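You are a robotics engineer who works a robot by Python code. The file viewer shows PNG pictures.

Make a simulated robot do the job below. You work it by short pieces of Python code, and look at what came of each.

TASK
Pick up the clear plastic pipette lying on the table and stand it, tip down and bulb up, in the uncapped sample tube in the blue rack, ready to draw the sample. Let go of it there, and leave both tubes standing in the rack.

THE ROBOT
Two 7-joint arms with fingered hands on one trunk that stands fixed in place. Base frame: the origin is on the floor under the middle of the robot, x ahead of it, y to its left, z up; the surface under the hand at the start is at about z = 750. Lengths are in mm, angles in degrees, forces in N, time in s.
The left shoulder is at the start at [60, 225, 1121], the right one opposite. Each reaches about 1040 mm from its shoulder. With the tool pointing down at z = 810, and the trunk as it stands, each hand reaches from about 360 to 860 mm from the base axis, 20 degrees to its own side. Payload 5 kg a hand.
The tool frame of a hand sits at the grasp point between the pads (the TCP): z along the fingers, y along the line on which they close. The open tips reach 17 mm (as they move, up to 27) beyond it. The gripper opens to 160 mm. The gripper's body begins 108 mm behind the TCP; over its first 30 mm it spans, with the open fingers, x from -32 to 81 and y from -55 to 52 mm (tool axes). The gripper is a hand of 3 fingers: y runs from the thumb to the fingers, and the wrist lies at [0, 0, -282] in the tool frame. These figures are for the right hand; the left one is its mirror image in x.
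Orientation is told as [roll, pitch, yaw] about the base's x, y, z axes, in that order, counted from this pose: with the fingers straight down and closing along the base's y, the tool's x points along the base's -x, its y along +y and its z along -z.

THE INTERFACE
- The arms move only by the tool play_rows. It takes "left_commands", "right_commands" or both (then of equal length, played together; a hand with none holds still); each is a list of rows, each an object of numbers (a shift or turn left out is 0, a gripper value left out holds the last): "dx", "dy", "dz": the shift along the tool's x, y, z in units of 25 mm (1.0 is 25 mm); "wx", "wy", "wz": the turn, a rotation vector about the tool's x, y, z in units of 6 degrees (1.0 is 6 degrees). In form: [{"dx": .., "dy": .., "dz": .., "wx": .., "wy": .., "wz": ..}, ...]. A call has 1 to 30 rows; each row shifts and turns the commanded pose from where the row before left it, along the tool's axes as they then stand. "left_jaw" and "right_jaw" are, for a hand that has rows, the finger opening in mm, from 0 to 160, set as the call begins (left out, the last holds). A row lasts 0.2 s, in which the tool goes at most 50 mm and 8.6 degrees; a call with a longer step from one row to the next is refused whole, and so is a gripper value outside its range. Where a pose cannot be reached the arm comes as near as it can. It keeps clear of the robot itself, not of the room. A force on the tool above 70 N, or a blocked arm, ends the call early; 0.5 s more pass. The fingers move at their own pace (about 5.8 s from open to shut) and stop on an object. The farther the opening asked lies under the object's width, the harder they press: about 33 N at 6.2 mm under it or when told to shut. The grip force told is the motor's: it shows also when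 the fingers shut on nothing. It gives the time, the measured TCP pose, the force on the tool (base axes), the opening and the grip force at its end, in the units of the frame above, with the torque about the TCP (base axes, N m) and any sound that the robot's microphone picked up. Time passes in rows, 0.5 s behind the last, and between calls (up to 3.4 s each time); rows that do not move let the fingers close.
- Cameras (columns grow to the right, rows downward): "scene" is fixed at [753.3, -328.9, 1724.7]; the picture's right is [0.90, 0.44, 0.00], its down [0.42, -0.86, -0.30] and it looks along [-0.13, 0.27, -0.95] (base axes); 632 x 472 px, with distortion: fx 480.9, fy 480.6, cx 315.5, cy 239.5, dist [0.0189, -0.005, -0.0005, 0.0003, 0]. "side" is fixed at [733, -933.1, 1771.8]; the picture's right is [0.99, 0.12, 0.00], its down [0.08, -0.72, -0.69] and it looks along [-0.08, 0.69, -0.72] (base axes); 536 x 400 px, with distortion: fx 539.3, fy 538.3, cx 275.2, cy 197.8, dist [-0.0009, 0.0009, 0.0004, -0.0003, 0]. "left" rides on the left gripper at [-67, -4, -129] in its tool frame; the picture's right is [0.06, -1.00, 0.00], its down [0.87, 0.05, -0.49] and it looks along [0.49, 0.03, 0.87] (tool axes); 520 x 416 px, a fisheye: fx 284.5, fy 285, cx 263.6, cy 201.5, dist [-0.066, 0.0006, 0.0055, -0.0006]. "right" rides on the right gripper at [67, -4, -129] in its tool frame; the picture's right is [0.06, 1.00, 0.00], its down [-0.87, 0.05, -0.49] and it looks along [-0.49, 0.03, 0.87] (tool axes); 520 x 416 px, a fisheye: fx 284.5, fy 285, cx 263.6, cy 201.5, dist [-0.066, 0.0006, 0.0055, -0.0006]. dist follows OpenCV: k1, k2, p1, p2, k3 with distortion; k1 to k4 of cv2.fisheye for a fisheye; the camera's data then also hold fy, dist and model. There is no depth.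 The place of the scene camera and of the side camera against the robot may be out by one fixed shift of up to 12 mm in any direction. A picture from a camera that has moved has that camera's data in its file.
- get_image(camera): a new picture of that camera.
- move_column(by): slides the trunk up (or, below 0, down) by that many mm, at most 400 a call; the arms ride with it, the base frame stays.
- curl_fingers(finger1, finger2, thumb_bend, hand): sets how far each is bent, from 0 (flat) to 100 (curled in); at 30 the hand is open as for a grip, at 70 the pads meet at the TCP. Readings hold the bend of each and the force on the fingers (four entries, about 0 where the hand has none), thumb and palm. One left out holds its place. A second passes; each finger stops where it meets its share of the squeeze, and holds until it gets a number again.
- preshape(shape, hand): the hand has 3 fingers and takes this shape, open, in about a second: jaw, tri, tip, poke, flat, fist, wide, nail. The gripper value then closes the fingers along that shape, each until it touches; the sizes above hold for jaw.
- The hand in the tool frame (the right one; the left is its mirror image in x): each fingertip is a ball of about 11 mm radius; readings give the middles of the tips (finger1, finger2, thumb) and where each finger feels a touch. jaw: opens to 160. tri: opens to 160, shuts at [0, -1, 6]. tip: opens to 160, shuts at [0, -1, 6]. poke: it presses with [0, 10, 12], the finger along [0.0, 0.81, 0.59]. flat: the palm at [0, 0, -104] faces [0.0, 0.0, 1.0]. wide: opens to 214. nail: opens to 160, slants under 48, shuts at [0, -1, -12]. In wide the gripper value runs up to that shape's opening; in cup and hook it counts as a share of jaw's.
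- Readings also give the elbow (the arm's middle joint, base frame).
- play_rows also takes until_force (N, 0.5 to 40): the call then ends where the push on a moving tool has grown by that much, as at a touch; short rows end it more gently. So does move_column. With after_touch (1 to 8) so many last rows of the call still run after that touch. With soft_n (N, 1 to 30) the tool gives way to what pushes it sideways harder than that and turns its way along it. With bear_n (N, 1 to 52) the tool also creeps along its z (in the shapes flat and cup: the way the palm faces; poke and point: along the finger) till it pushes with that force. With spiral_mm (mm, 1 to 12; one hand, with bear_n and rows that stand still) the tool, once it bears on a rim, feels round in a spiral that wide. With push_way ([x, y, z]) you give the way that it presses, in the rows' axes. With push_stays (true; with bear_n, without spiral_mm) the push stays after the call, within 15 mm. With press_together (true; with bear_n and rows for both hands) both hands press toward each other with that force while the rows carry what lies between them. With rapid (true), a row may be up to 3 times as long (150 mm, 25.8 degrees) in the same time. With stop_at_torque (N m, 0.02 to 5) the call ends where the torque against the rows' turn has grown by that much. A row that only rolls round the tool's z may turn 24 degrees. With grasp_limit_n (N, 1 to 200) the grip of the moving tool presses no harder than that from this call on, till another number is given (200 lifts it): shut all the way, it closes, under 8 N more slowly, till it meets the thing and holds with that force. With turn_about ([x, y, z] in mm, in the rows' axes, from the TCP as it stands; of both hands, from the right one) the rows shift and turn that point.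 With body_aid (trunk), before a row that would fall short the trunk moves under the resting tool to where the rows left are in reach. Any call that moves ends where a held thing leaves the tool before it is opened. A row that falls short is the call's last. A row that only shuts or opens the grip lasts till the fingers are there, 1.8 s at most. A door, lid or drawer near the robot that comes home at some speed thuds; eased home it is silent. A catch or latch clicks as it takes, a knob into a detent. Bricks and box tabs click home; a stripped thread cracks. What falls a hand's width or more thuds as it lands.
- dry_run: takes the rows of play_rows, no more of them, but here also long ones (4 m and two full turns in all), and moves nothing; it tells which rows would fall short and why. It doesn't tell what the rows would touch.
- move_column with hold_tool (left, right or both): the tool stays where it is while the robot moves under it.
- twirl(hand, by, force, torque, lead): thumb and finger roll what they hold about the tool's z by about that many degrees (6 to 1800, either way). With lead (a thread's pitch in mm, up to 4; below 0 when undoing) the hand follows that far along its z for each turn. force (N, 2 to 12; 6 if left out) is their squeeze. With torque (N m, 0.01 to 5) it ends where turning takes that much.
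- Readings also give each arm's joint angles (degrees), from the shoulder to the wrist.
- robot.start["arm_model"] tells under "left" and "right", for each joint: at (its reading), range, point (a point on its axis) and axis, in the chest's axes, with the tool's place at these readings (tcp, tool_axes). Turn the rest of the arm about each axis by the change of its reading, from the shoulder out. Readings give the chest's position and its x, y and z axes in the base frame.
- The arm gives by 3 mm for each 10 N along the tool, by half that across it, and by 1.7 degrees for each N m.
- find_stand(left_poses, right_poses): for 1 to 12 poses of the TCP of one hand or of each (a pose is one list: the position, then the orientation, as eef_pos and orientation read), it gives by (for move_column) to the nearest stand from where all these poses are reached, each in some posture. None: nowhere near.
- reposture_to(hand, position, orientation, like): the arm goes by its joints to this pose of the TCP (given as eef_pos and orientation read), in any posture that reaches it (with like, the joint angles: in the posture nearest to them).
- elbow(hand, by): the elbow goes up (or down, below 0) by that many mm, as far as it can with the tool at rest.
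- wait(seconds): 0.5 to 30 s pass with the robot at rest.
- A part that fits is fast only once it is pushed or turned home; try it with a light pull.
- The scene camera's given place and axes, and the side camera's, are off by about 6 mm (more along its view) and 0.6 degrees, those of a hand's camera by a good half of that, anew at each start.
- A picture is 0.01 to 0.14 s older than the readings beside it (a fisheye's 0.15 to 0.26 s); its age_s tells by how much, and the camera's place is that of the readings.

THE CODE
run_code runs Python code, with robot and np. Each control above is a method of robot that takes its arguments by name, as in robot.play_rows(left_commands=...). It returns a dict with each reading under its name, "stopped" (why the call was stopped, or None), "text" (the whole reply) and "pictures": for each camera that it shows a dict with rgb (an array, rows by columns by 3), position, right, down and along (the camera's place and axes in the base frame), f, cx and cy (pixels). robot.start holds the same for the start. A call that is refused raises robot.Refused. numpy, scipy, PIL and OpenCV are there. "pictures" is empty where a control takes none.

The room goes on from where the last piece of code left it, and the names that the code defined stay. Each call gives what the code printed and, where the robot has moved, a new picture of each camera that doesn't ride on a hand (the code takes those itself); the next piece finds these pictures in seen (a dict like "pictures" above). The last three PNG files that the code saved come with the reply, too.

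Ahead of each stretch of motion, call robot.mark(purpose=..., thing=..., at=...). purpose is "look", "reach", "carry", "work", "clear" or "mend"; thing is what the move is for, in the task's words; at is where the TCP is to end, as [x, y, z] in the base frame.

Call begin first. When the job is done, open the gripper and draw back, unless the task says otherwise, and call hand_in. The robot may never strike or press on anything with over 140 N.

Request:
begin()

```text
The code runs in /workdir/runs/start0.
time_s: 0.0
left_eef_pos: [579.6, 110.4, 1085.9]
left_orientation: [0.0, 0.0, 0.0]
left_force: [0.5, 0.1, -0.2]
left_torque: [0.01, 0.02, 0.0]
left_width: 160.0
left_gripper_force: 0.0
left_shape: jaw
left_bend: [30.0, 30.0, 30.0]
left_finger forces: [0.1, 0.1, 0.0, 0.0, 0.0, 0.1]
left_fingertips: [[-15.4, 91.2, 5.0], [14.8, 91.3, 5.4], [-0.6, -91.3, 5.2]]
left_joint angles: [-21.2, 28.6, -1.5, 91.1, -42.7, 81.2, 95.2]
left_elbow: [270.9, 263.8, 1462.7]
right_eef_pos: [522.6, -321.1, 1106.1]
right_orientation: [0.0, 0.0, 0.0]
right_force: [0.2, 0.2, 0.2]
right_torque: [0.0, 0.01, -0.01]
right_width: 159.7
right_gripper_force: 0.1
right_shape: jaw
right_bend: [30.0, 30.0, 30.0]
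right_finger forces: [0.0, 0.0, 0.0, 0.0, 0.0, 0.0]
right_fingertips: [[14.9, 90.6, 6.7], [-15.2, 89.7, 7.2], [-0.2, -92.1, 5.3]]
right_joint angles: [-4.6, 12.0, -5.2, 100.6, -43.6, 81.1, -105.9]
right_elbow: [182.0, -352.1, 1483.2]
trunk travel left (down, up): [-509.0, 81.0]
chest position: [0.9, 0.0, 1121.1]
chest axes: [[1.0, -0.0002, -0.0001], [0.0002, 1.0, 0.0], [0.0001, 0.0, 1.0]]
at 0 s; pictures: scene, side
```

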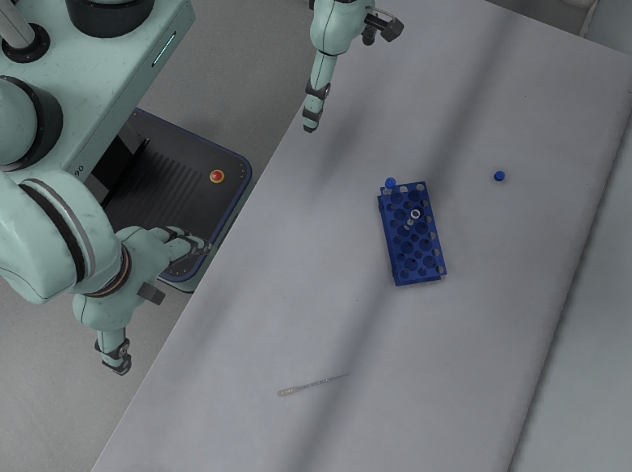

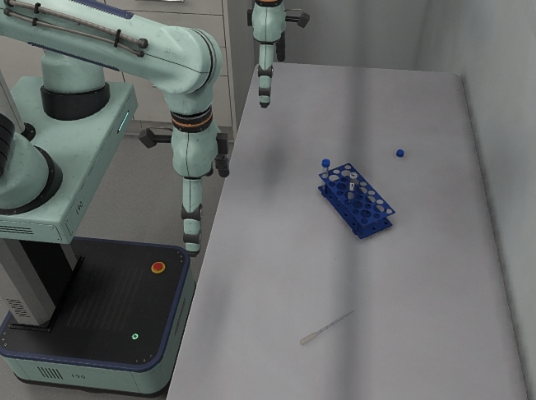

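```python
import cv2, os
from PIL import Image
print(robot.start.keys())
P=robot.start['pictures']
for k,v in P.items(): print(k,{a:b for a,b in v.items() if a!='rgb'})
print(robot.start['arm_model'])
def crop(p,box,s,name):
    im=Image.fromarray(p['rgb']).crop(box); im=im.resize((im.width*s,im.height*s),Image.BICUBIC); im.save(name)
crop(P['scene'],(360,160,460,300),7,'a.png')
crop(P['side'],(305,145,415,250),8,'b.png')
crop(P['scene'],(265,355,365,415),9,'c.png')
```

```text
dict_keys(['stopped', 'text', 'time_s', 'left_eef_pos', 'left_orientation', 'left_force', 'left_torque', 'left_width', 'left_gripper_force', 'left_shape', 'left_bend', 'left_finger forces', 'left_fingertips', 'left_joint angles', 'left_elbow', 'right_eef_pos', 'right_orientation', 'right_force', 'right_torque', 'right_width', 'right_gripper_force', 'right_shape', 'right_bend', 'right_finger forces', 'right_fingertips', 'right_joint angles', 'right_elbow', 'trunk travel left (down, up)', 'chest position', 'chest axes', 'pictures', 'arm_model'])
scene {'position': array([ 753.3, -328.9, 1724.7]), 'right': array([0.896, 0.444, 0.   ]), 'down': array([ 0.424 , -0.8555, -0.2973]), 'along': array([-0.132 ,  0.2664, -0.9548]), 'f': 480.9, 'cx': 315.5, 'cy': 239.5, 'fy': 480.6, 'dist': array([ 0.0189, -0.005 , -0.0005,  0.0003,  0.    ]), 'model': 'radial', 'age_s': 0.086}
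right {'position': array([ 456.3, -325.1, 1236.9]), 'right': array([-6.210e-02,  9.981e-01, -2.000e-04]), 'down': array([0.8696, 0.0542, 0.4909]), 'along': array([ 0.4899,  0.0303, -0.8712]), 'f': 284.5, 'cx': 263.6, 'cy': 201.5, 'fy': 285.0, 'dist': array([-0.066 ,  0.0006,  0.0055, -0.0006]), 'model': 'fisheye', 'age_s': 0.24}
left {'position': array([ 645. ,  108.4, 1214.7]), 'right': array([-6.130e-02, -9.982e-01,  4.000e-04]), 'down': array([-0.8688,  0.0536,  0.4923]), 'along': array([-0.4914,  0.0298, -0.8704]), 'f': 284.5, 'cx': 263.6, 'cy': 201.5, 'fy': 285.0, 'dist': array([-0.066 ,  0.0006,  0.0055, -0.0006]), 'model': 'fisheye', 'age_s': 0.21}
side {'position': array([ 733. , -933.1, 1771.8]), 'right': array([0.9933, 0.1155, 0.    ]), 'down': array([ 0.0836, -0.719 , -0.6899]), 'along': array([-0.0797,  0.6853, -0.7239]), 'f': 539.3, 'cx': 275.2, 'cy': 197.8, 'fy': 538.3, 'dist': array([-0.0009,  0.0009,  0.0004, -0.0003,  0.    ]), 'model': 'radial', 'age_s': 0.036}
{'left': {'at': [-21.18, 28.56, -1.47, 91.09, -42.67, 81.16, 95.15], 'range': [[-129.0, 129.0], [-84.0, 118.0], [-147.0, 147.0], [2.0, 147.0], [-164.0, 164.0], [-164.0, 164.0], [-172.0, 172.0]], 'point': [[59.9, 166.3, -160.3], [59.9, 224.9, 0.1], [113.6, 241.6, 106.6], [271.2, 263.6, 341.7], [381.8, 218.7, 334.6], [578.6, 112.5, 246.9], [578.7, 112.5, 176.9]], 'axis': [[-0.0001, 0.3429, 0.9394], [0.3613, 0.8759, -0.3198], [-0.4457, -0.139, -0.8843], [0.3401, 0.8875, -0.3109], [-0.8194, 0.4419, 0.3651], [0.0775, 0.8628, 0.4996], [-0.0001, 0.0006, 1.0]], 'slides': [False, False, False, False, False, False, False], 'tcp': [578.7, 112.3, -34.9], 'tool_axes': [[-1.0, -0.0003, -0.0001], [-0.0003, 1.0, -0.0006], [0.0001, -0.0006, -1.0]]}, 'right': {'at': [-4.57, 12.02, -5.16, 100.61, -43.63, 81.12, -105.9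], 'range': [[-129.0, 129.0], [-84.0, 118.0], [-147.0, 147.0], [2.0, 147.0], [-164.0, 164.0], [-164.0, 164.0], [-172.0, 172.0]], 'point': [[59.9, -166.2, -160.3], [59.9, -224.8, 0.1], [84.9, -263.3, 111.5], [181.3, -350.9, 363.7], [300.7, -349.4, 356.3], [522.5, -321.1, 268.3], [522.5, -321.1, 198.3]], 'axis': [[0.0001, 0.3429, -0.9394], [-0.0797, 0.9364, 0.3418], [0.2076, -0.3198, 0.9245], [0.0083, 0.9456, 0.3252], [0.9232, 0.1177, -0.3659], [0.2374, 0.8327, -0.5002], [0.0001, 0.0, -1.0]], 'slides': [False, False, False, False, False, False, False], 'tcp': [522.5, -321.1, -13.4], 'tool_axes': [[-1.0, 0.0002, -0.0001], [0.0002, 1.0, 0.0], [0.0001, 0.0, -1.0]]}}
at 0 s; pictures: a.png, b.png, c.png
```

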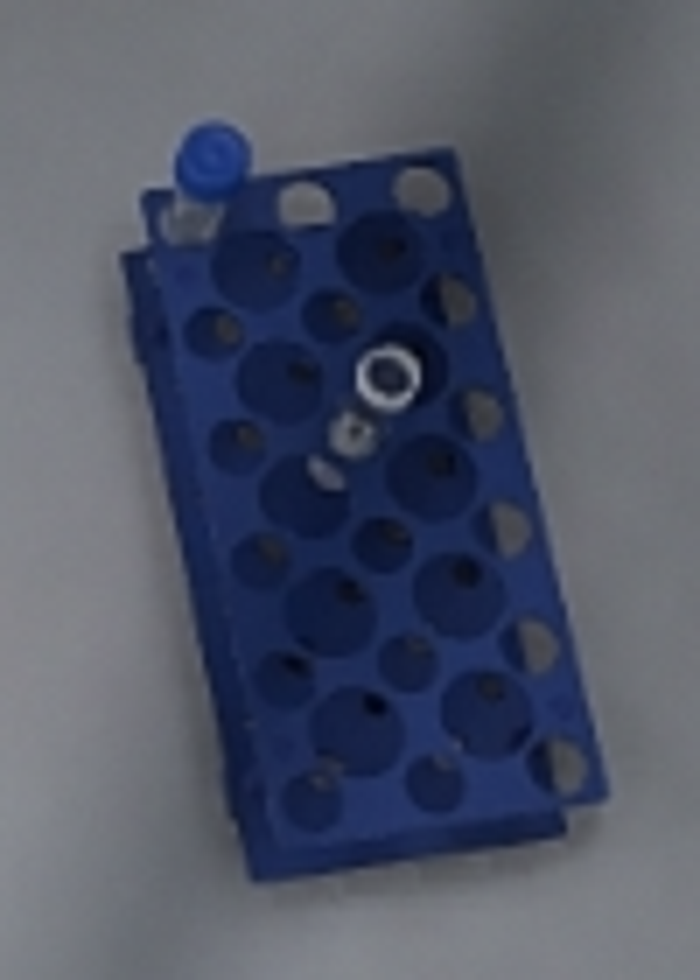

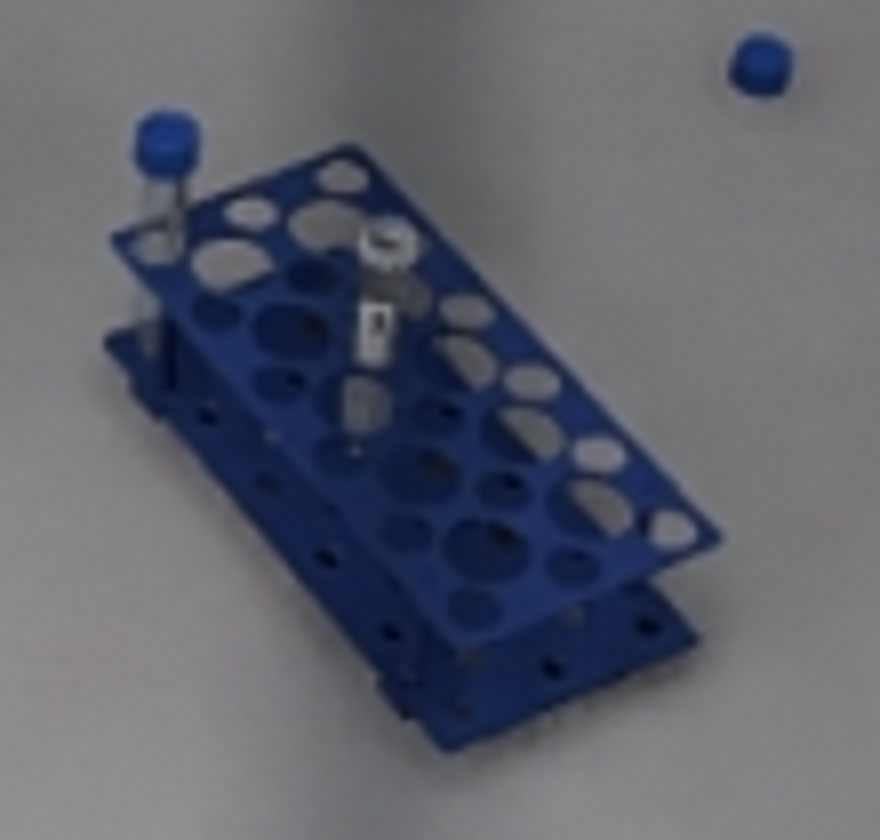

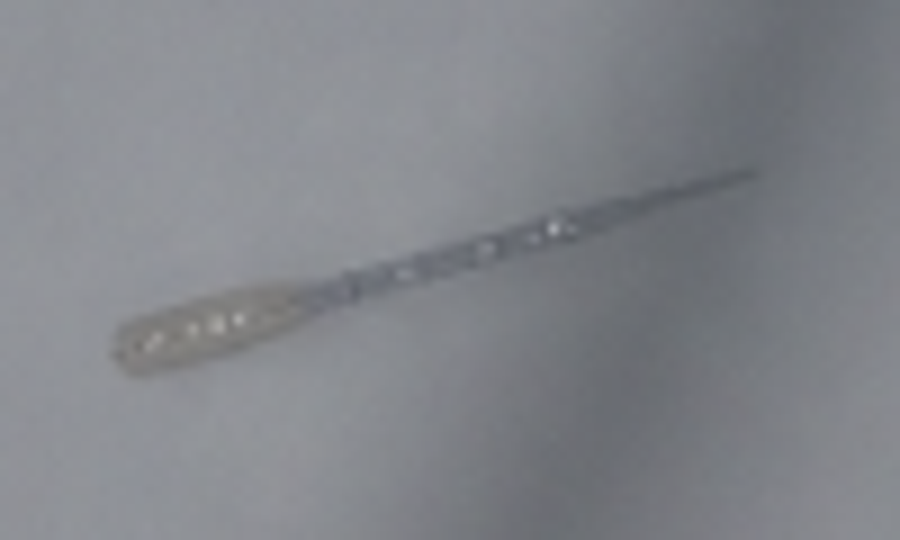

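```python
crop(P['right'],(0,0,520,416),2,'a.png')
crop(P['left'],(0,0,520,416),2,'b.png')
crop(P['side'],(290,300,370,355),10,'c.png')
def K(p): return np.array([[p['f'],0,p['cx']],[0,p['fy'],p['cy']],[0,0,1.]])
def RC(p): return np.array([p['right'],p['down'],p['along']]).T
def ray(p,uv):
    a=np.array(uv,float).reshape(1,1,2)
    if p['model']=='fisheye': n=cv2.fisheye.undistortPoints(a,K(p),np.array(p['dist'],float))
    else: n=cv2.undistortPoints(a,K(p),np.array(p['dist'],float))
    d=RC(p)@np.r_[n.ravel(),1]; return np.array(p['position'],float),d/np.linalg.norm(d)
def proj(p,X):
    c=(np.atleast_2d(X)-p['position'])@RC(p)
    c=c.reshape(-1,1,3).astype(float)
    if p['model']=='fisheye': u,_=cv2.fisheye.projectPoints(c,np.zeros(3),np.zeros(3),K(p),np.array(p['dist'],float))
    else: u,_=cv2.projectPoints(c,np.zeros(3),np.zeros(3),K(p),np.array(p['dist'],float))
    return u.reshape(-1,2)
def onz(p,uv,z):
    o,d=ray(p,uv); return o+d*(z-o[2])/d[2]
def tri(*obs):
    A=np.zeros((3,3));b=np.zeros(3);rs=[ray(p,uv) for p,uv in obs]
    for o,d in rs:
        M=np.eye(3)-np.outer(d,d);A+=M;b+=M@o
    X=np.linalg.solve(A,b)
    return X,[round(float(np.linalg.norm(np.cross(X-o,d))),1) for o,d in rs]
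def un(box,s,x,y): return (box[0]+(x+.5)/s-.5, box[1]+(y+.5)/s-.5)
np.set_printoptions(precision=2,suppress=True)
A=lambda x,y:(P['scene'],un((360,160),7,x,y)); B=lambda x,y:(P['side'],un((305,145),8,x,y))
print('tube',tri(A(388,377),B(388,243)))
print('cap',tri(A(213,155),B(167,135)))
for a,b in [((141,190),(110,237)),((456,148),(351,141)),((608,800),(722,540)),((278,850),(466,647)),((250,882),(447,752)),((566,835),(702,641))]: print(tri(A(*a),B(*b)))
print('loose',tri((P['scene'],(499.5,176)),B(762,62)))
for q in [(112,355),(315,297),(757,174)]: print(onz(P['scene'],un((265,355),9,*q),755))
```

```text
tube (array([797.74,  50.78, 840.28]), [16.0, 16.0])
cap (array([726.97,  87.24, 846.59]), [16.0, 16.0])
(array([710.77,  90.53, 797.29]), [16.8, 16.8])
(array([788.75, 146.78, 795.02]), [15.9, 15.9])
(array([905.79, -16.8 , 788.35]), [16.3, 16.3])
(array([827.13, -74.34, 795.37]), [16.4, 16.4])
(array([826.99, -72.95, 744.46]), [16.7, 16.7])
(array([906.25, -16.69, 741.11]), [17.1, 17.1])
loose (array([935.36, 256.85, 746.13]), [17.5, 17.5])
[ 690.94 -369.27  755.  ]
[ 724.35 -339.58  755.  ]
[ 798.26 -274.69  755.  ]
at 0 s; pictures: a.png, b.png, c.png
```

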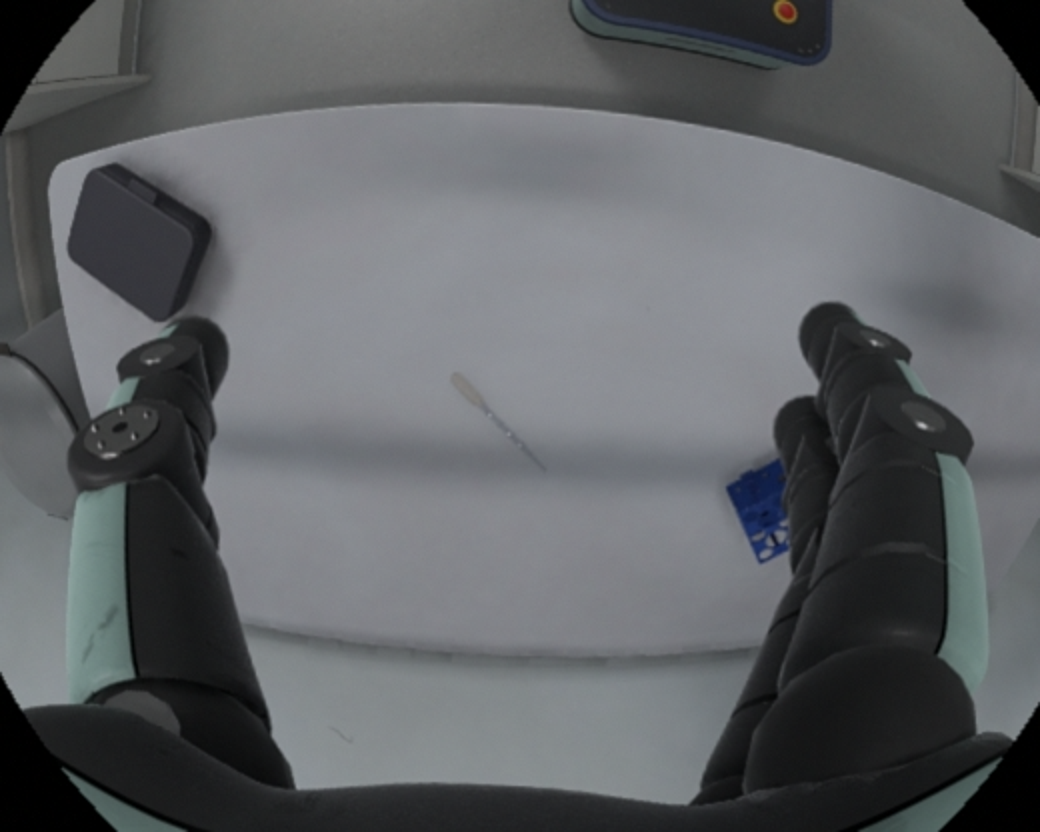

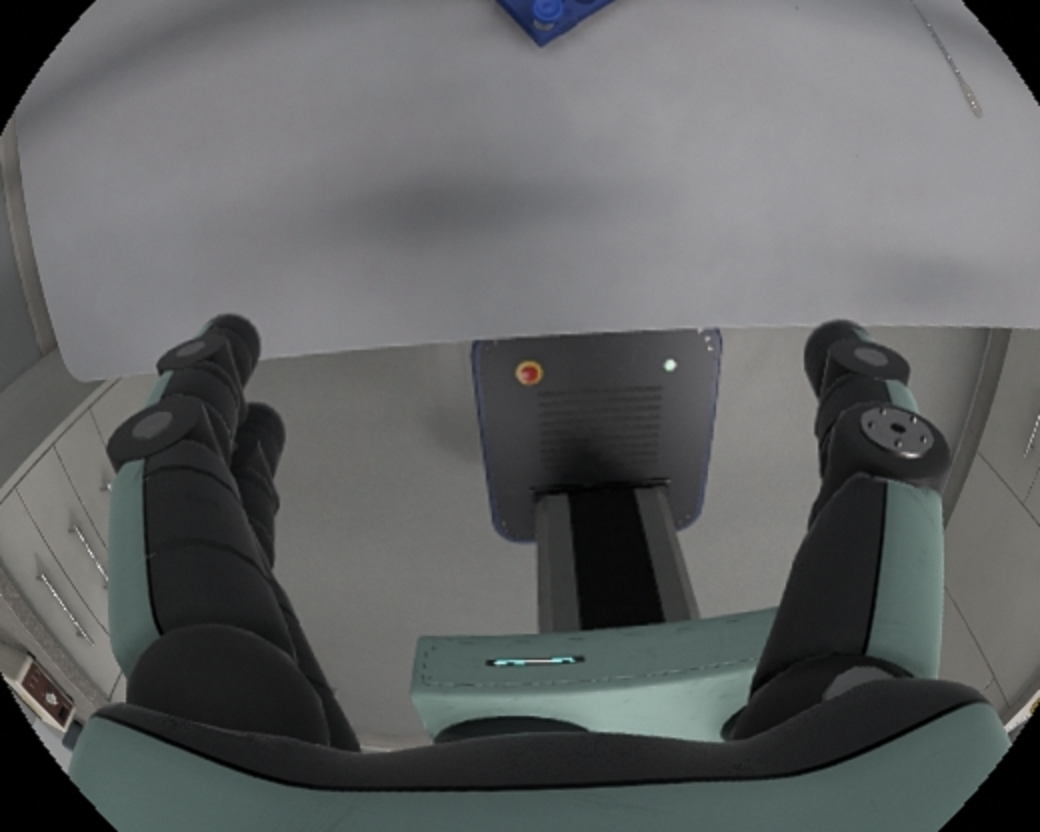

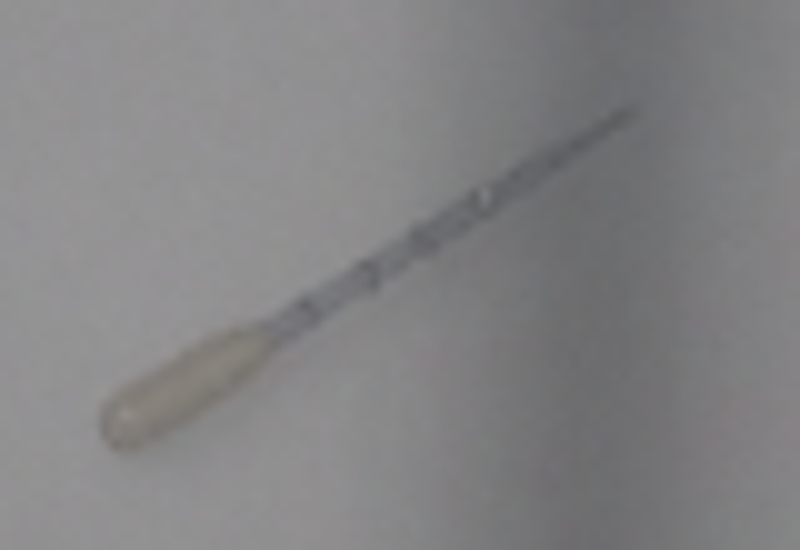

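```python
def snap(cam,n=6):
    ims=[]
    for i in range(n):
        r=robot.get_image(camera=cam); p=r['pictures'][cam]; ims.append(p['rgb'].astype(float))
    p=dict(p); p['avg']=np.mean(ims,0); p['rgb']=p['avg'].round().astype(np.uint8); p['read']={k:v for k,v in r.items() if k!='pictures'}; return p
S0={c:snap(c,5) for c in ['scene','side','left','right']}
print(S0['right']['read'])
for c in S0: print(c,S0[c]['position'],S0[c]['along'])
def gc(p,box,s,name=None,step=10,gam=1.0,pts=None,stretch=False):
    a=p['avg'][box[1]:box[3],box[0]:box[2]]
    if stretch:
        lo,hi=np.percentile(a,0.2),np.percentile(a,99.8); a=np.clip((a-lo)/(hi-lo),0,1)*255
    a=255*(a/255)**gam
    a=np.clip(cv2.resize(a,None,fx=s,fy=s,interpolation=cv2.INTER_CUBIC),0,255).astype(np.uint8).copy()
    for x in range(-(-box[0]//step)*step,box[2],step):
        X=int((x-box[0]+.5)*s); cv2.line(a,(X,0),(X,8),(255,255,0),1); cv2.putText(a,str(x),(X-12,20),0,.4,(255,255,0),1)
        for y in range(-(-box[1]//step)*step,box[3],step): cv2.circle(a,(X,int((y-box[1]+.5)*s)),1,(255,255,0),-1)
    for y in range(-(-box[1]//step)*step,box[3],step):
        Y=int((y-box[1]+.5)*s); cv2.line(a,(0,Y),(8,Y),(255,255,0),1); cv2.putText(a,str(y),(10,Y+4),0,.4,(255,255,0),1)
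    if pts is not None:
        for u in pts: cv2.drawMarker(a,(int((u[0]-box[0]+.5)*s),int((u[1]-box[1]+.5)*s)),(255,0,0),cv2.MARKER_CROSS,9,1)
    if name: Image.fromarray(a).save(name)
    return a
from scipy.spatial.transform import Rotation as Rot
R0=np.diag([-1.,1,-1])
def Rof(o): return Rot.from_euler('xyz',o,degrees=True).as_matrix()@R0
def oof(R): return Rot.from_matrix(R@R0.T).as_euler('xyz',degrees=True)
def pose(r,h='right'): return np.array(r[h+'_eef_pos'],float),Rof(r[h+'_orientation'])
def tips(r,h='right'):
    p,R=pose(r,h); return p+np.array(r[h+'_fingertips'])@R.T
T=np.r_[tips(robot.start,'right'),tips(robot.start,'left')]
print(T)
Cs=np.array([S0['right']['position'],S0['left']['position']])
for c in ['scene','side']: print(proj(S0[c],np.r_[T,Cs]))
gc(S0['scene'],(70,210,230,390),6,'a.png',pts=proj(S0['scene'],np.r_[T,Cs]),gam=.7)
gc(S0['scene'],(280,0,420,150),7,'b.png',pts=proj(S0['scene'],np.r_[T,Cs]),gam=.7)
gc(S0['side'],(120,0,330,280),4,'c.png',pts=proj(S0['side'],np.r_[T,Cs]),gam=.7)
```

```text
{'stopped': None, 'text': 'taken', 'taken': ''}
scene [ 753.3 -328.9 1724.7] [-0.13  0.27 -0.95]
side [ 733.  -933.1 1771.8] [-0.08  0.69 -0.72]
left [ 645.   108.4 1214.7] [-0.49  0.03 -0.87]
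right [ 456.3 -325.1 1236.9] [ 0.49  0.03 -0.87]
[[ 507.7 -230.5 1099.4]
 [ 537.8 -231.4 1098.9]
 [ 522.8 -413.2 1100.8]
 [ 595.   201.6 1080.9]
 [ 564.8  201.7 1080.5]
 [ 580.2   19.1 1080.7]]
[[186.   237.71]
 [204.92 247.8 ]
 [120.48 367.19]
 [373.76  34.78]
 [356.74  28.02]
 [315.12 121.12]
 [ 63.09 254.55]
 [391.47  29.72]]
[[197.19 164.99]
 [213.32 166.82]
 [181.77 242.66]
 [272.67  51.36]
 [260.16  50.7 ]
 [255.85  95.89]
 [141.58 138.34]
 [290.95  19.81]]
at 0 s; pictures: a.png, b.png, c.png
```

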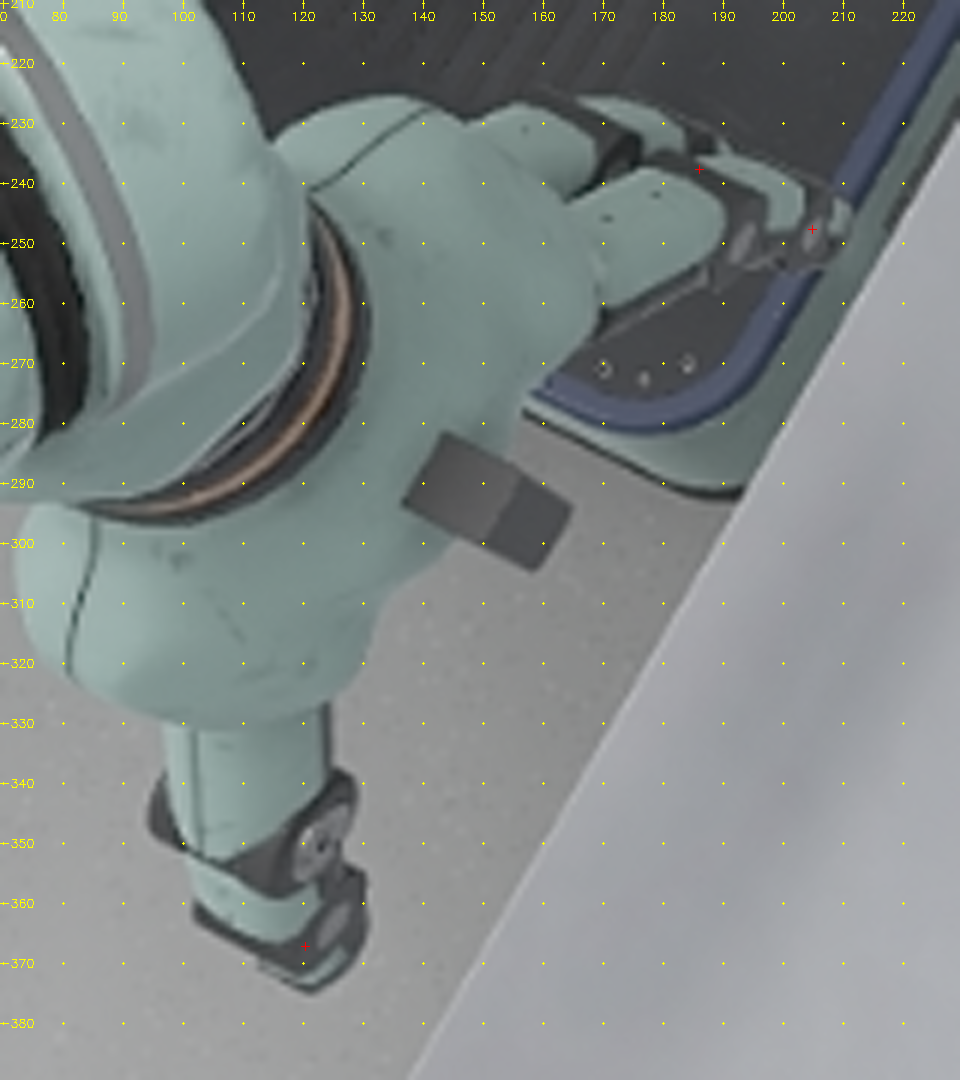

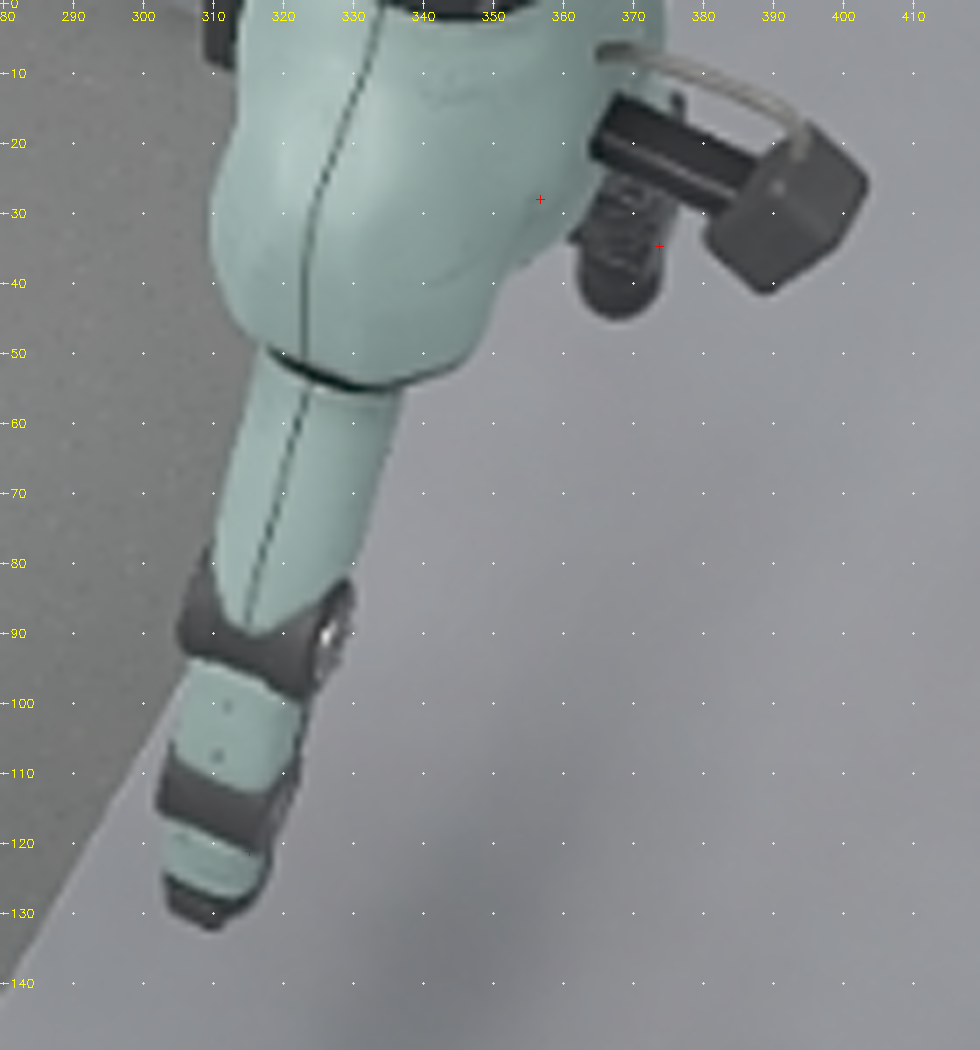

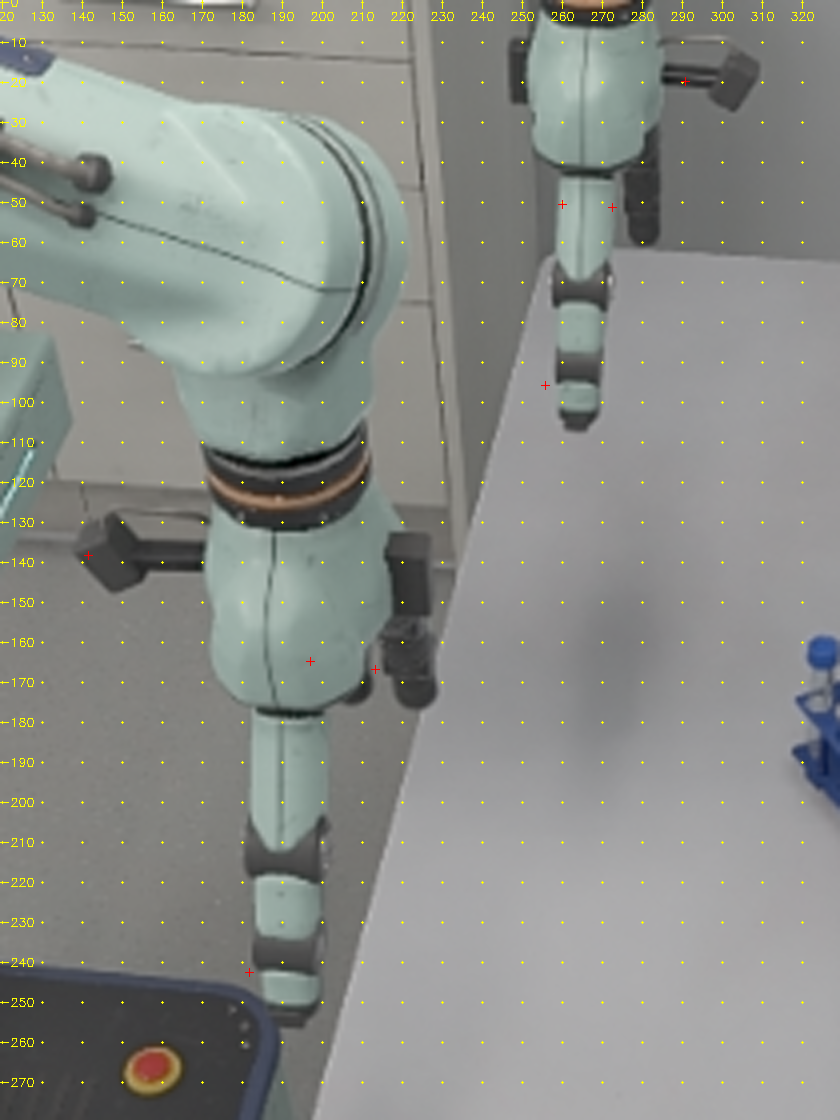

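```python
def hs(l,name):
    H=max(a.shape[0] for a in l); Image.fromarray(np.hstack([np.pad(a,((0,H-a.shape[0]),(0,4),(0,0))) for a in l])).save(name)
hs([gc(S0['right'],(215,175,285,245),9,stretch=True),gc(S0['right'],(355,220,405,290),9,gam=.7),gc(S0['right'],(380,0,405,20),9)],'a.png')
hs([gc(S0['left'],(240,0,315,40),9,gam=.7),gc(S0['left'],(445,0,500,70),9,stretch=True)],'b.png')
hs([gc(S0['left'],(250,170,345,200),5),gc(S0['scene'],(205,165,230,190),9),gc(S0['side'],(125,255,170,345),7)],'c.png')
print(proj(S0['right'],T[:3]),proj(S0['left'],T[3:]))
```

```text
[[417.15 171.71]
 [402.7  214.42]
 [109.3  178.39]] [[108.39 171.39]
 [121.97 215.34]
 [421.35 176.95]]
at 0 s; pictures: a.png, b.png, c.png
```

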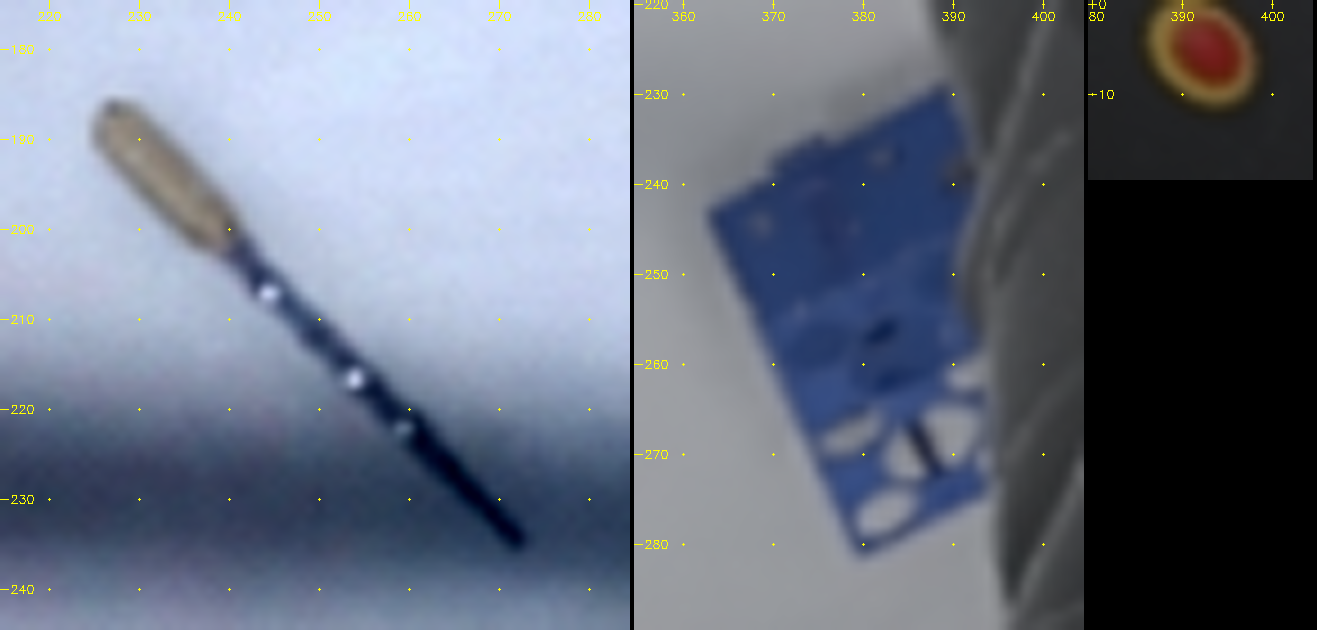

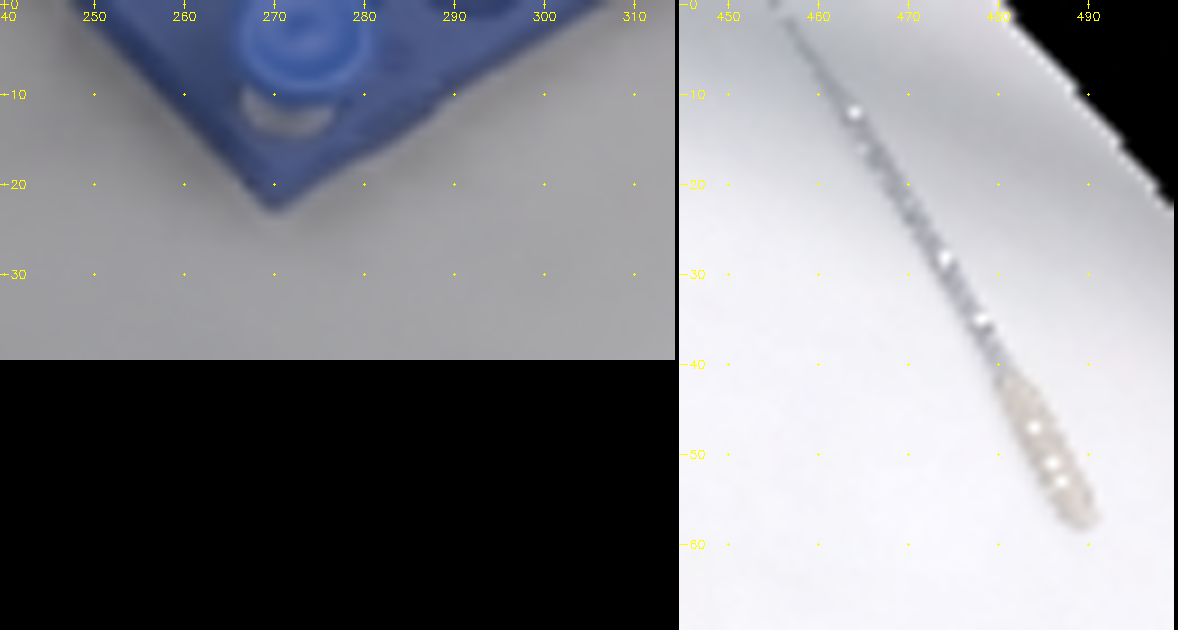

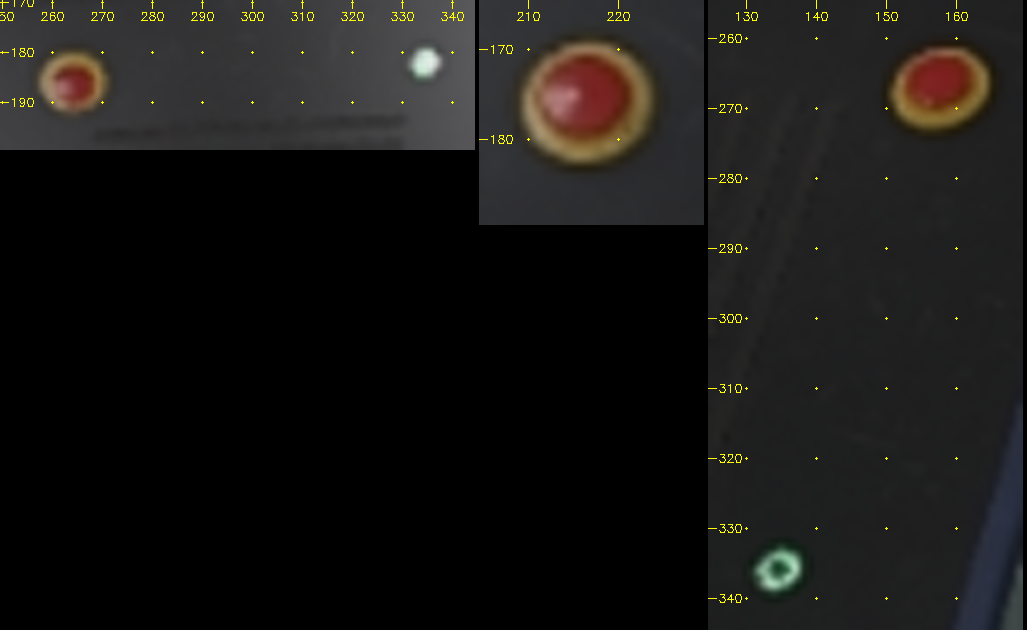

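```python
from scipy.optimize import least_squares
for c in S0: S0[c]['cam']=c
def corr(p,x):
    q=dict(p); R=RC(p); U,_,V=np.linalg.svd(R); R=U@V
    q['position']=np.array(p['position'])+R@x[:3]; R2=R@Rot.from_rotvec(np.radians(x[3:6])).as_matrix()
    q['right'],q['down'],q['along']=R2.T; return q
sc,si,le,ri=[S0[c] for c in ['scene','side','left','right']]
A=lambda x,y:(sc,un((360,160),7,x,y),.5); B=lambda x,y:(si,un((305,145),8,x,y),.5)
OBS={
'tube':[A(388,377),B(388,241)],
'cap':[A(213,155),B(167,135),(le,(273.3,2.8),1)],
'r1':[A(141,190),B(110,237),(le,(270,23.5),.7)],
'r2':[A(456,148),B(351,141)],
'r3':[A(608,800),B(722,540),(ri,(379.5,282),.6)],
'r4':[A(278,850),B(466,647)],
'b4':[A(250,882),B(447,752),(ri,(362.3,242.8),.6)],
'b3':[A(566,835),B(702,641)],
'loose':[(sc,(499.5,176),1),B(762,65)],
'pend':[(sc,un((265,355),9,112,355),.6),(si,un((290,300),10,102,436),.6),(ri,(226,186.7),.6),(le,(489.8,58.2),.7)],
'pneck':[(sc,un((265,355),9,315,297),1),(si,un((290,300),10,272,332),1),(ri,(240.4,201.8),1),(le,(480.8,40.8),1)],
'ptip':[(sc,un((265,355),9,757,174),.6),(si,un((290,300),10,638,108),.6),(ri,(272.7,235.2),.6)],
'estop':[(sc,(216.5,176),.5),(si,(157.6,267),.5),(le,(264.2,186),.5),(ri,(392.3,5),.6)],
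'led':[(si,(134.5,335.9),.5),(le,(334.6,182),.5)],
}
KN=[(T[0],ri,(416.8,169.3),2),(T[1],ri,(403.8,214.8),2),(T[2],ri,(96.3,176.8),2),
(T[3],le,(111.8,175.3),2),(T[4],le,(125.8,217.8),2),(T[5],le,(420.7,178.3),2),
(T[3],sc,(368,39),.8),(T[5],sc,(310,125.5),1.5),(T[3],si,(280.2,56.5),.8),(T[5],si,(263.8,102),1.2),(T[1],si,(223.5,171.2),.8),(T[0],si,(207.3,170),1),(T[2],si,(192,249.5),1.2)]
CAMS=['scene','side','left','right']
def BA(verbose=True,extra=None):
    names=list(OBS)
    X0=np.array([tri(*[(p,uv) for p,uv,s in OBS[n]])[0] for n in names])
    def res(x):
        C={c:x[6*i:6*i+6] for i,c in enumerate(CAMS)}; X=x[24:].reshape(-1,3); r=[]; cache={}
        def cp(p):
            if id(p) not in cache: cache[id(p)]=corr(p,C[p['cam']])
            return cache[id(p)]
        for n,Xi in zip(names,X):
            for p,uv,s in OBS[n]: r+=list((proj(cp(p),Xi)[0]-uv)/s)
        for Xi,p,uv,s in KN: r+=list((proj(cp(p),Xi)[0]-uv)/s)
        if extra: r+=list(extra(dict(zip(names,X))))
        for c in CAMS: r+=list(C[c]/(np.array([8,8,12,.6,.6,.6]) if c in('scene','side') else np.array([3,3,6,.35,.35,.35])))
        return np.array(r)
    s=least_squares(res,np.r_[np.zeros(24),X0.ravel()])
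    cov=np.linalg.inv(s.jac.T@s.jac); sd=np.sqrt(np.diag(cov))
    C={c:s.x[6*i:6*i+6] for i,c in enumerate(CAMS)}; X=dict(zip(names,s.x[24:].reshape(-1,3)))
    if verbose:
        print('cost',s.cost,len(s.fun)-len(s.x)); print(s.fun)
        for c in C: print(c,C[c])
        for i,n in enumerate(names): print(n,X[n],sd[24+3*i:27+3*i])
    return C,X
C,X=BA()
```

```text
cost 21.47529274083842 62
[ 0.01  0.   -0.01 -0.    0.36  0.64  0.27 -0.59 -0.02  1.14 -1.06  0.02
 -1.78  0.13 -0.7  -2.51 -0.57 -0.3   0.82  0.09 -0.14  0.02  0.32 -0.52
 -0.42 -0.41  0.36  0.18 -0.49 -0.04  0.23  0.01 -0.41  0.24  0.11  0.23
  0.13  0.06 -0.17 -0.   -0.42 -0.2   0.3   0.    0.17  0.11 -0.03  0.21
  0.32  0.08  0.15  0.38 -0.48  0.38 -0.21  0.39  0.8   0.6  -0.15  0.12
  0.14  0.02 -0.11 -0.06 -0.09 -0.05  0.62 -0.13 -0.12  0.42  0.31  0.46
  0.31 -0.05  0.39  0.21 -0.06  0.54  0.39 -0.09 -0.71 -0.39 -0.06  0.15
  0.63 -0.2   0.37 -0.01 -0.46  0.49  0.26 -0.38  0.51 -1.26  1.15 -0.33
  0.78 -0.89 -0.37  1.16 -0.09  0.33  0.51 -1.31  0.15 -0.49 -1.43 -0.52
  0.7   0.04 -0.84 -0.89 -0.52  0.21 -1.03  0.1  -0.34 -0.62 -0.66 -0.47
 -0.2   0.6   0.94  0.09  1.38 -0.19  1.55  0.32]
scene [  1.23  -3.94 -17.18  -0.31   0.42   0.02]
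side [-6.71 -7.11 -6.27  0.12 -0.62  0.06]
left [-1.01 -1.85 -3.97 -0.16 -0.07  0.21]
right [ 2.83  0.27  8.28 -0.07  0.54  0.11]
tube [792.42  53.71 848.45] [1.55 2.68 4.31]
cap [721.52  91.96 852.19] [1.32 1.52 2.86]
r1 [702.95  96.74 799.32] [1.39 1.52 3.12]
r2 [783.52 152.   800.21] [1.65 3.55 5.29]
r3 [900.46 -17.5  802.13] [2.05 2.05 3.6 ]
r4 [822.01 -73.48 805.09] [1.78 2.19 4.1 ]
b4 [821.87 -71.91 753.41] [1.91 1.9  3.67]
b3 [901.   -16.78 753.19] [2.18 2.64 4.91]
loose [930.13 260.33 753.86] [2.73 6.85 7.87]
pend [ 700.16 -372.3   755.46] [1.85 1.68 3.06]
pneck [ 733.4  -343.25  753.24] [2.08 1.86 3.51]
ptip [ 809.82 -275.97  750.26] [2.13 1.69 3.47]
estop [166.51 136.62 252.37] [ 4.94  4.1  10.37]
led [ 168.64 -134.43  254.82] [4.73 3.14 9.37]
at 0 s; pictures: none, as the robot has not moved
```

```python
def rows_from(p0,R0_,poses):
    rows=[];p,R=np.array(p0,float),R0_
    for q,Q in poses:
        d=R.T@(q-p)/25; w=np.degrees(Rot.from_matrix(R.T@Q).as_rotvec())/6
        rows.append(dict(dx=float(d[0]),dy=float(d[1]),dz=float(d[2]),wx=float(w[0]),wy=float(w[1]),wz=float(w[2]))); p,R=np.array(q,float),Q
    return rows
def ease(t): return t*t*(3-2*t)
def slerp(Ra,Rb,s): return Ra@Rot.from_rotvec(Rot.from_matrix(Ra.T@Rb).as_rotvec()*s).as_matrix()
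def line(pa,Ra,pb,Rb,n,e=ease): return [(np.array(pa)+(np.array(pb)-np.array(pa))*e(i/n),slerp(Ra,Rb,e(i/n))) for i in range(1,n+1)]
def Rins(h):
    z=np.array([np.cos(np.radians(h)),np.sin(np.radians(h)),0]); x=np.array([0,0,1.]); return np.array([x,np.cross(z,x),z]).T
p0,Rs=pose(robot.start)
u=X['ptip']-X['pend']; yaw=np.degrees(np.arctan2(u[1],u[0])); u/=np.linalg.norm(u); print(yaw)
g=X['pend']+u*22; Rg=Rof([0,0,yaw])
pg=np.array([g[0],g[1],765]); pup=np.array([g[0],g[1],840])
print(robot.dry_run(right_commands=rows_from(p0,Rs,[(pup,Rg),(pg,Rg)])))
for h in [30,50,70,90,110]:
    pi=np.array([792,54,1000.]); pe=np.array([792,54,878.])
    ps=[(pup,Rg),(pg,Rg),(pup,Rg)]+line(pup,Rg,pi,Rins(h),12,lambda t:t)+line(pi,Rins(h),pe,Rins(h),3)
    print(h,oof(Rins(h)),np.degrees(Rot.from_matrix(Rg.T@Rins(h)).magnitude()),robot.dry_run(right_commands=rows_from(p0,Rs,ps))['text'])
```

```text
41.296614440139436
{'stopped': None, 'text': 'every row is in reach\nright fingertips at the last pose, as now bent (base frame): [[646.0, -300.0, 759.0], [669.0, -280.0, 759.0], [777.0, -427.0, 761.0]]', 'every row is in reach': '', 'right fingertips at the last pose, as now bent (base frame)': [[646.0, -300.0, 759.0], [669.0, -280.0, 759.0], [777.0, -427.0, 761.0]], 'pictures': {}}
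solution.py:74: UserWarning: Gimbal lock detected. Setting third angle to zero since it is not possible to uniquely determine all angles.
30 [150.  90.   0.] 172.0185674292105 right hand would fall short: row 17, 18 (row 17: joint 2, 7 at its end (1 is at the shoulder); short by 10.0 mm and 0.0 degrees; another posture of the arm reaches the last pose; with body_aid the robot looks for a place from which the rows are in reach)
right fingertips at the last pose, as now bent (base frame): [[843.0, -21.0, 894.0], [843.0, -21.0, 864.0], [751.0, 136.0, 879.0]]
50 [130.  90.   0.] 173.84873848209384 right hand would fall short: row 6, 7, 8, 9, 10, 11, 12, 13 (row 6: the arm is stretched; short by 5.0 mm and 2.0 degrees; another posture of the arm reaches the last pose; with body_aid the robot looks for a place from which the rows are in reach)
right fingertips at the last pose, as now bent (base frame): [[866.0, 1.0, 894.0], [866.0, 1.0, 864.0], [725.0, 117.0, 879.0]]
70 [110.  90.   0.] 159.81093278367908 right hand would fall short: row 6, 7, 8, 9, 10, 11, 12, 13, 14, 15, 16, 17, 18 (row 6: the arm is stretched; short by 19.0 mm and 8.0 degrees; another posture of the arm reaches the last pose; with body_aid the robot looks for a place from which the rows are in reach)
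right fingertips at the last pose, as now bent (base frame): [[879.0, 29.0, 894.0], [879.0, 30.0, 864.0], [708.0, 90.0, 880.0]]
90 [90. 90.  0.] 146.09654363283747 right hand would fall short: row 6, 7, 8, 9, 10, 11, 12, 13, 14, 15, 16, 17, 18 (row 6: the arm is stretched; short by 27.0 mm and 9.0 degrees; the last pose is in reach with the trunk moved by -50.0 mm; with body_aid the robot looks for a place from which the rows are in reach)
right fingertips at the last pose, as now bent (base frame): [[882.0, 61.0, 895.0], [882.0, 61.0, 865.0], [700.0, 59.0, 880.0]]
110 [70. 90.  0.] 132.96864988381455 right hand would fall short: row 6, 7, 8, 9, 10, 11, 12, 13, 14, 15, 16, 17, 18 (row 6: the arm is stretched; short by 30.0 mm and 10.0 degrees; no clear posture reaches the last pose from here; with body_aid the robot looks for a place from which the rows are in reach)
right fingertips at the last pose, as now bent (base frame): [[874.0, 91.0, 895.0], [874.0, 91.0, 865.0], [704.0, 27.0, 879.0]]
at 0 s; pictures: scene, side
```

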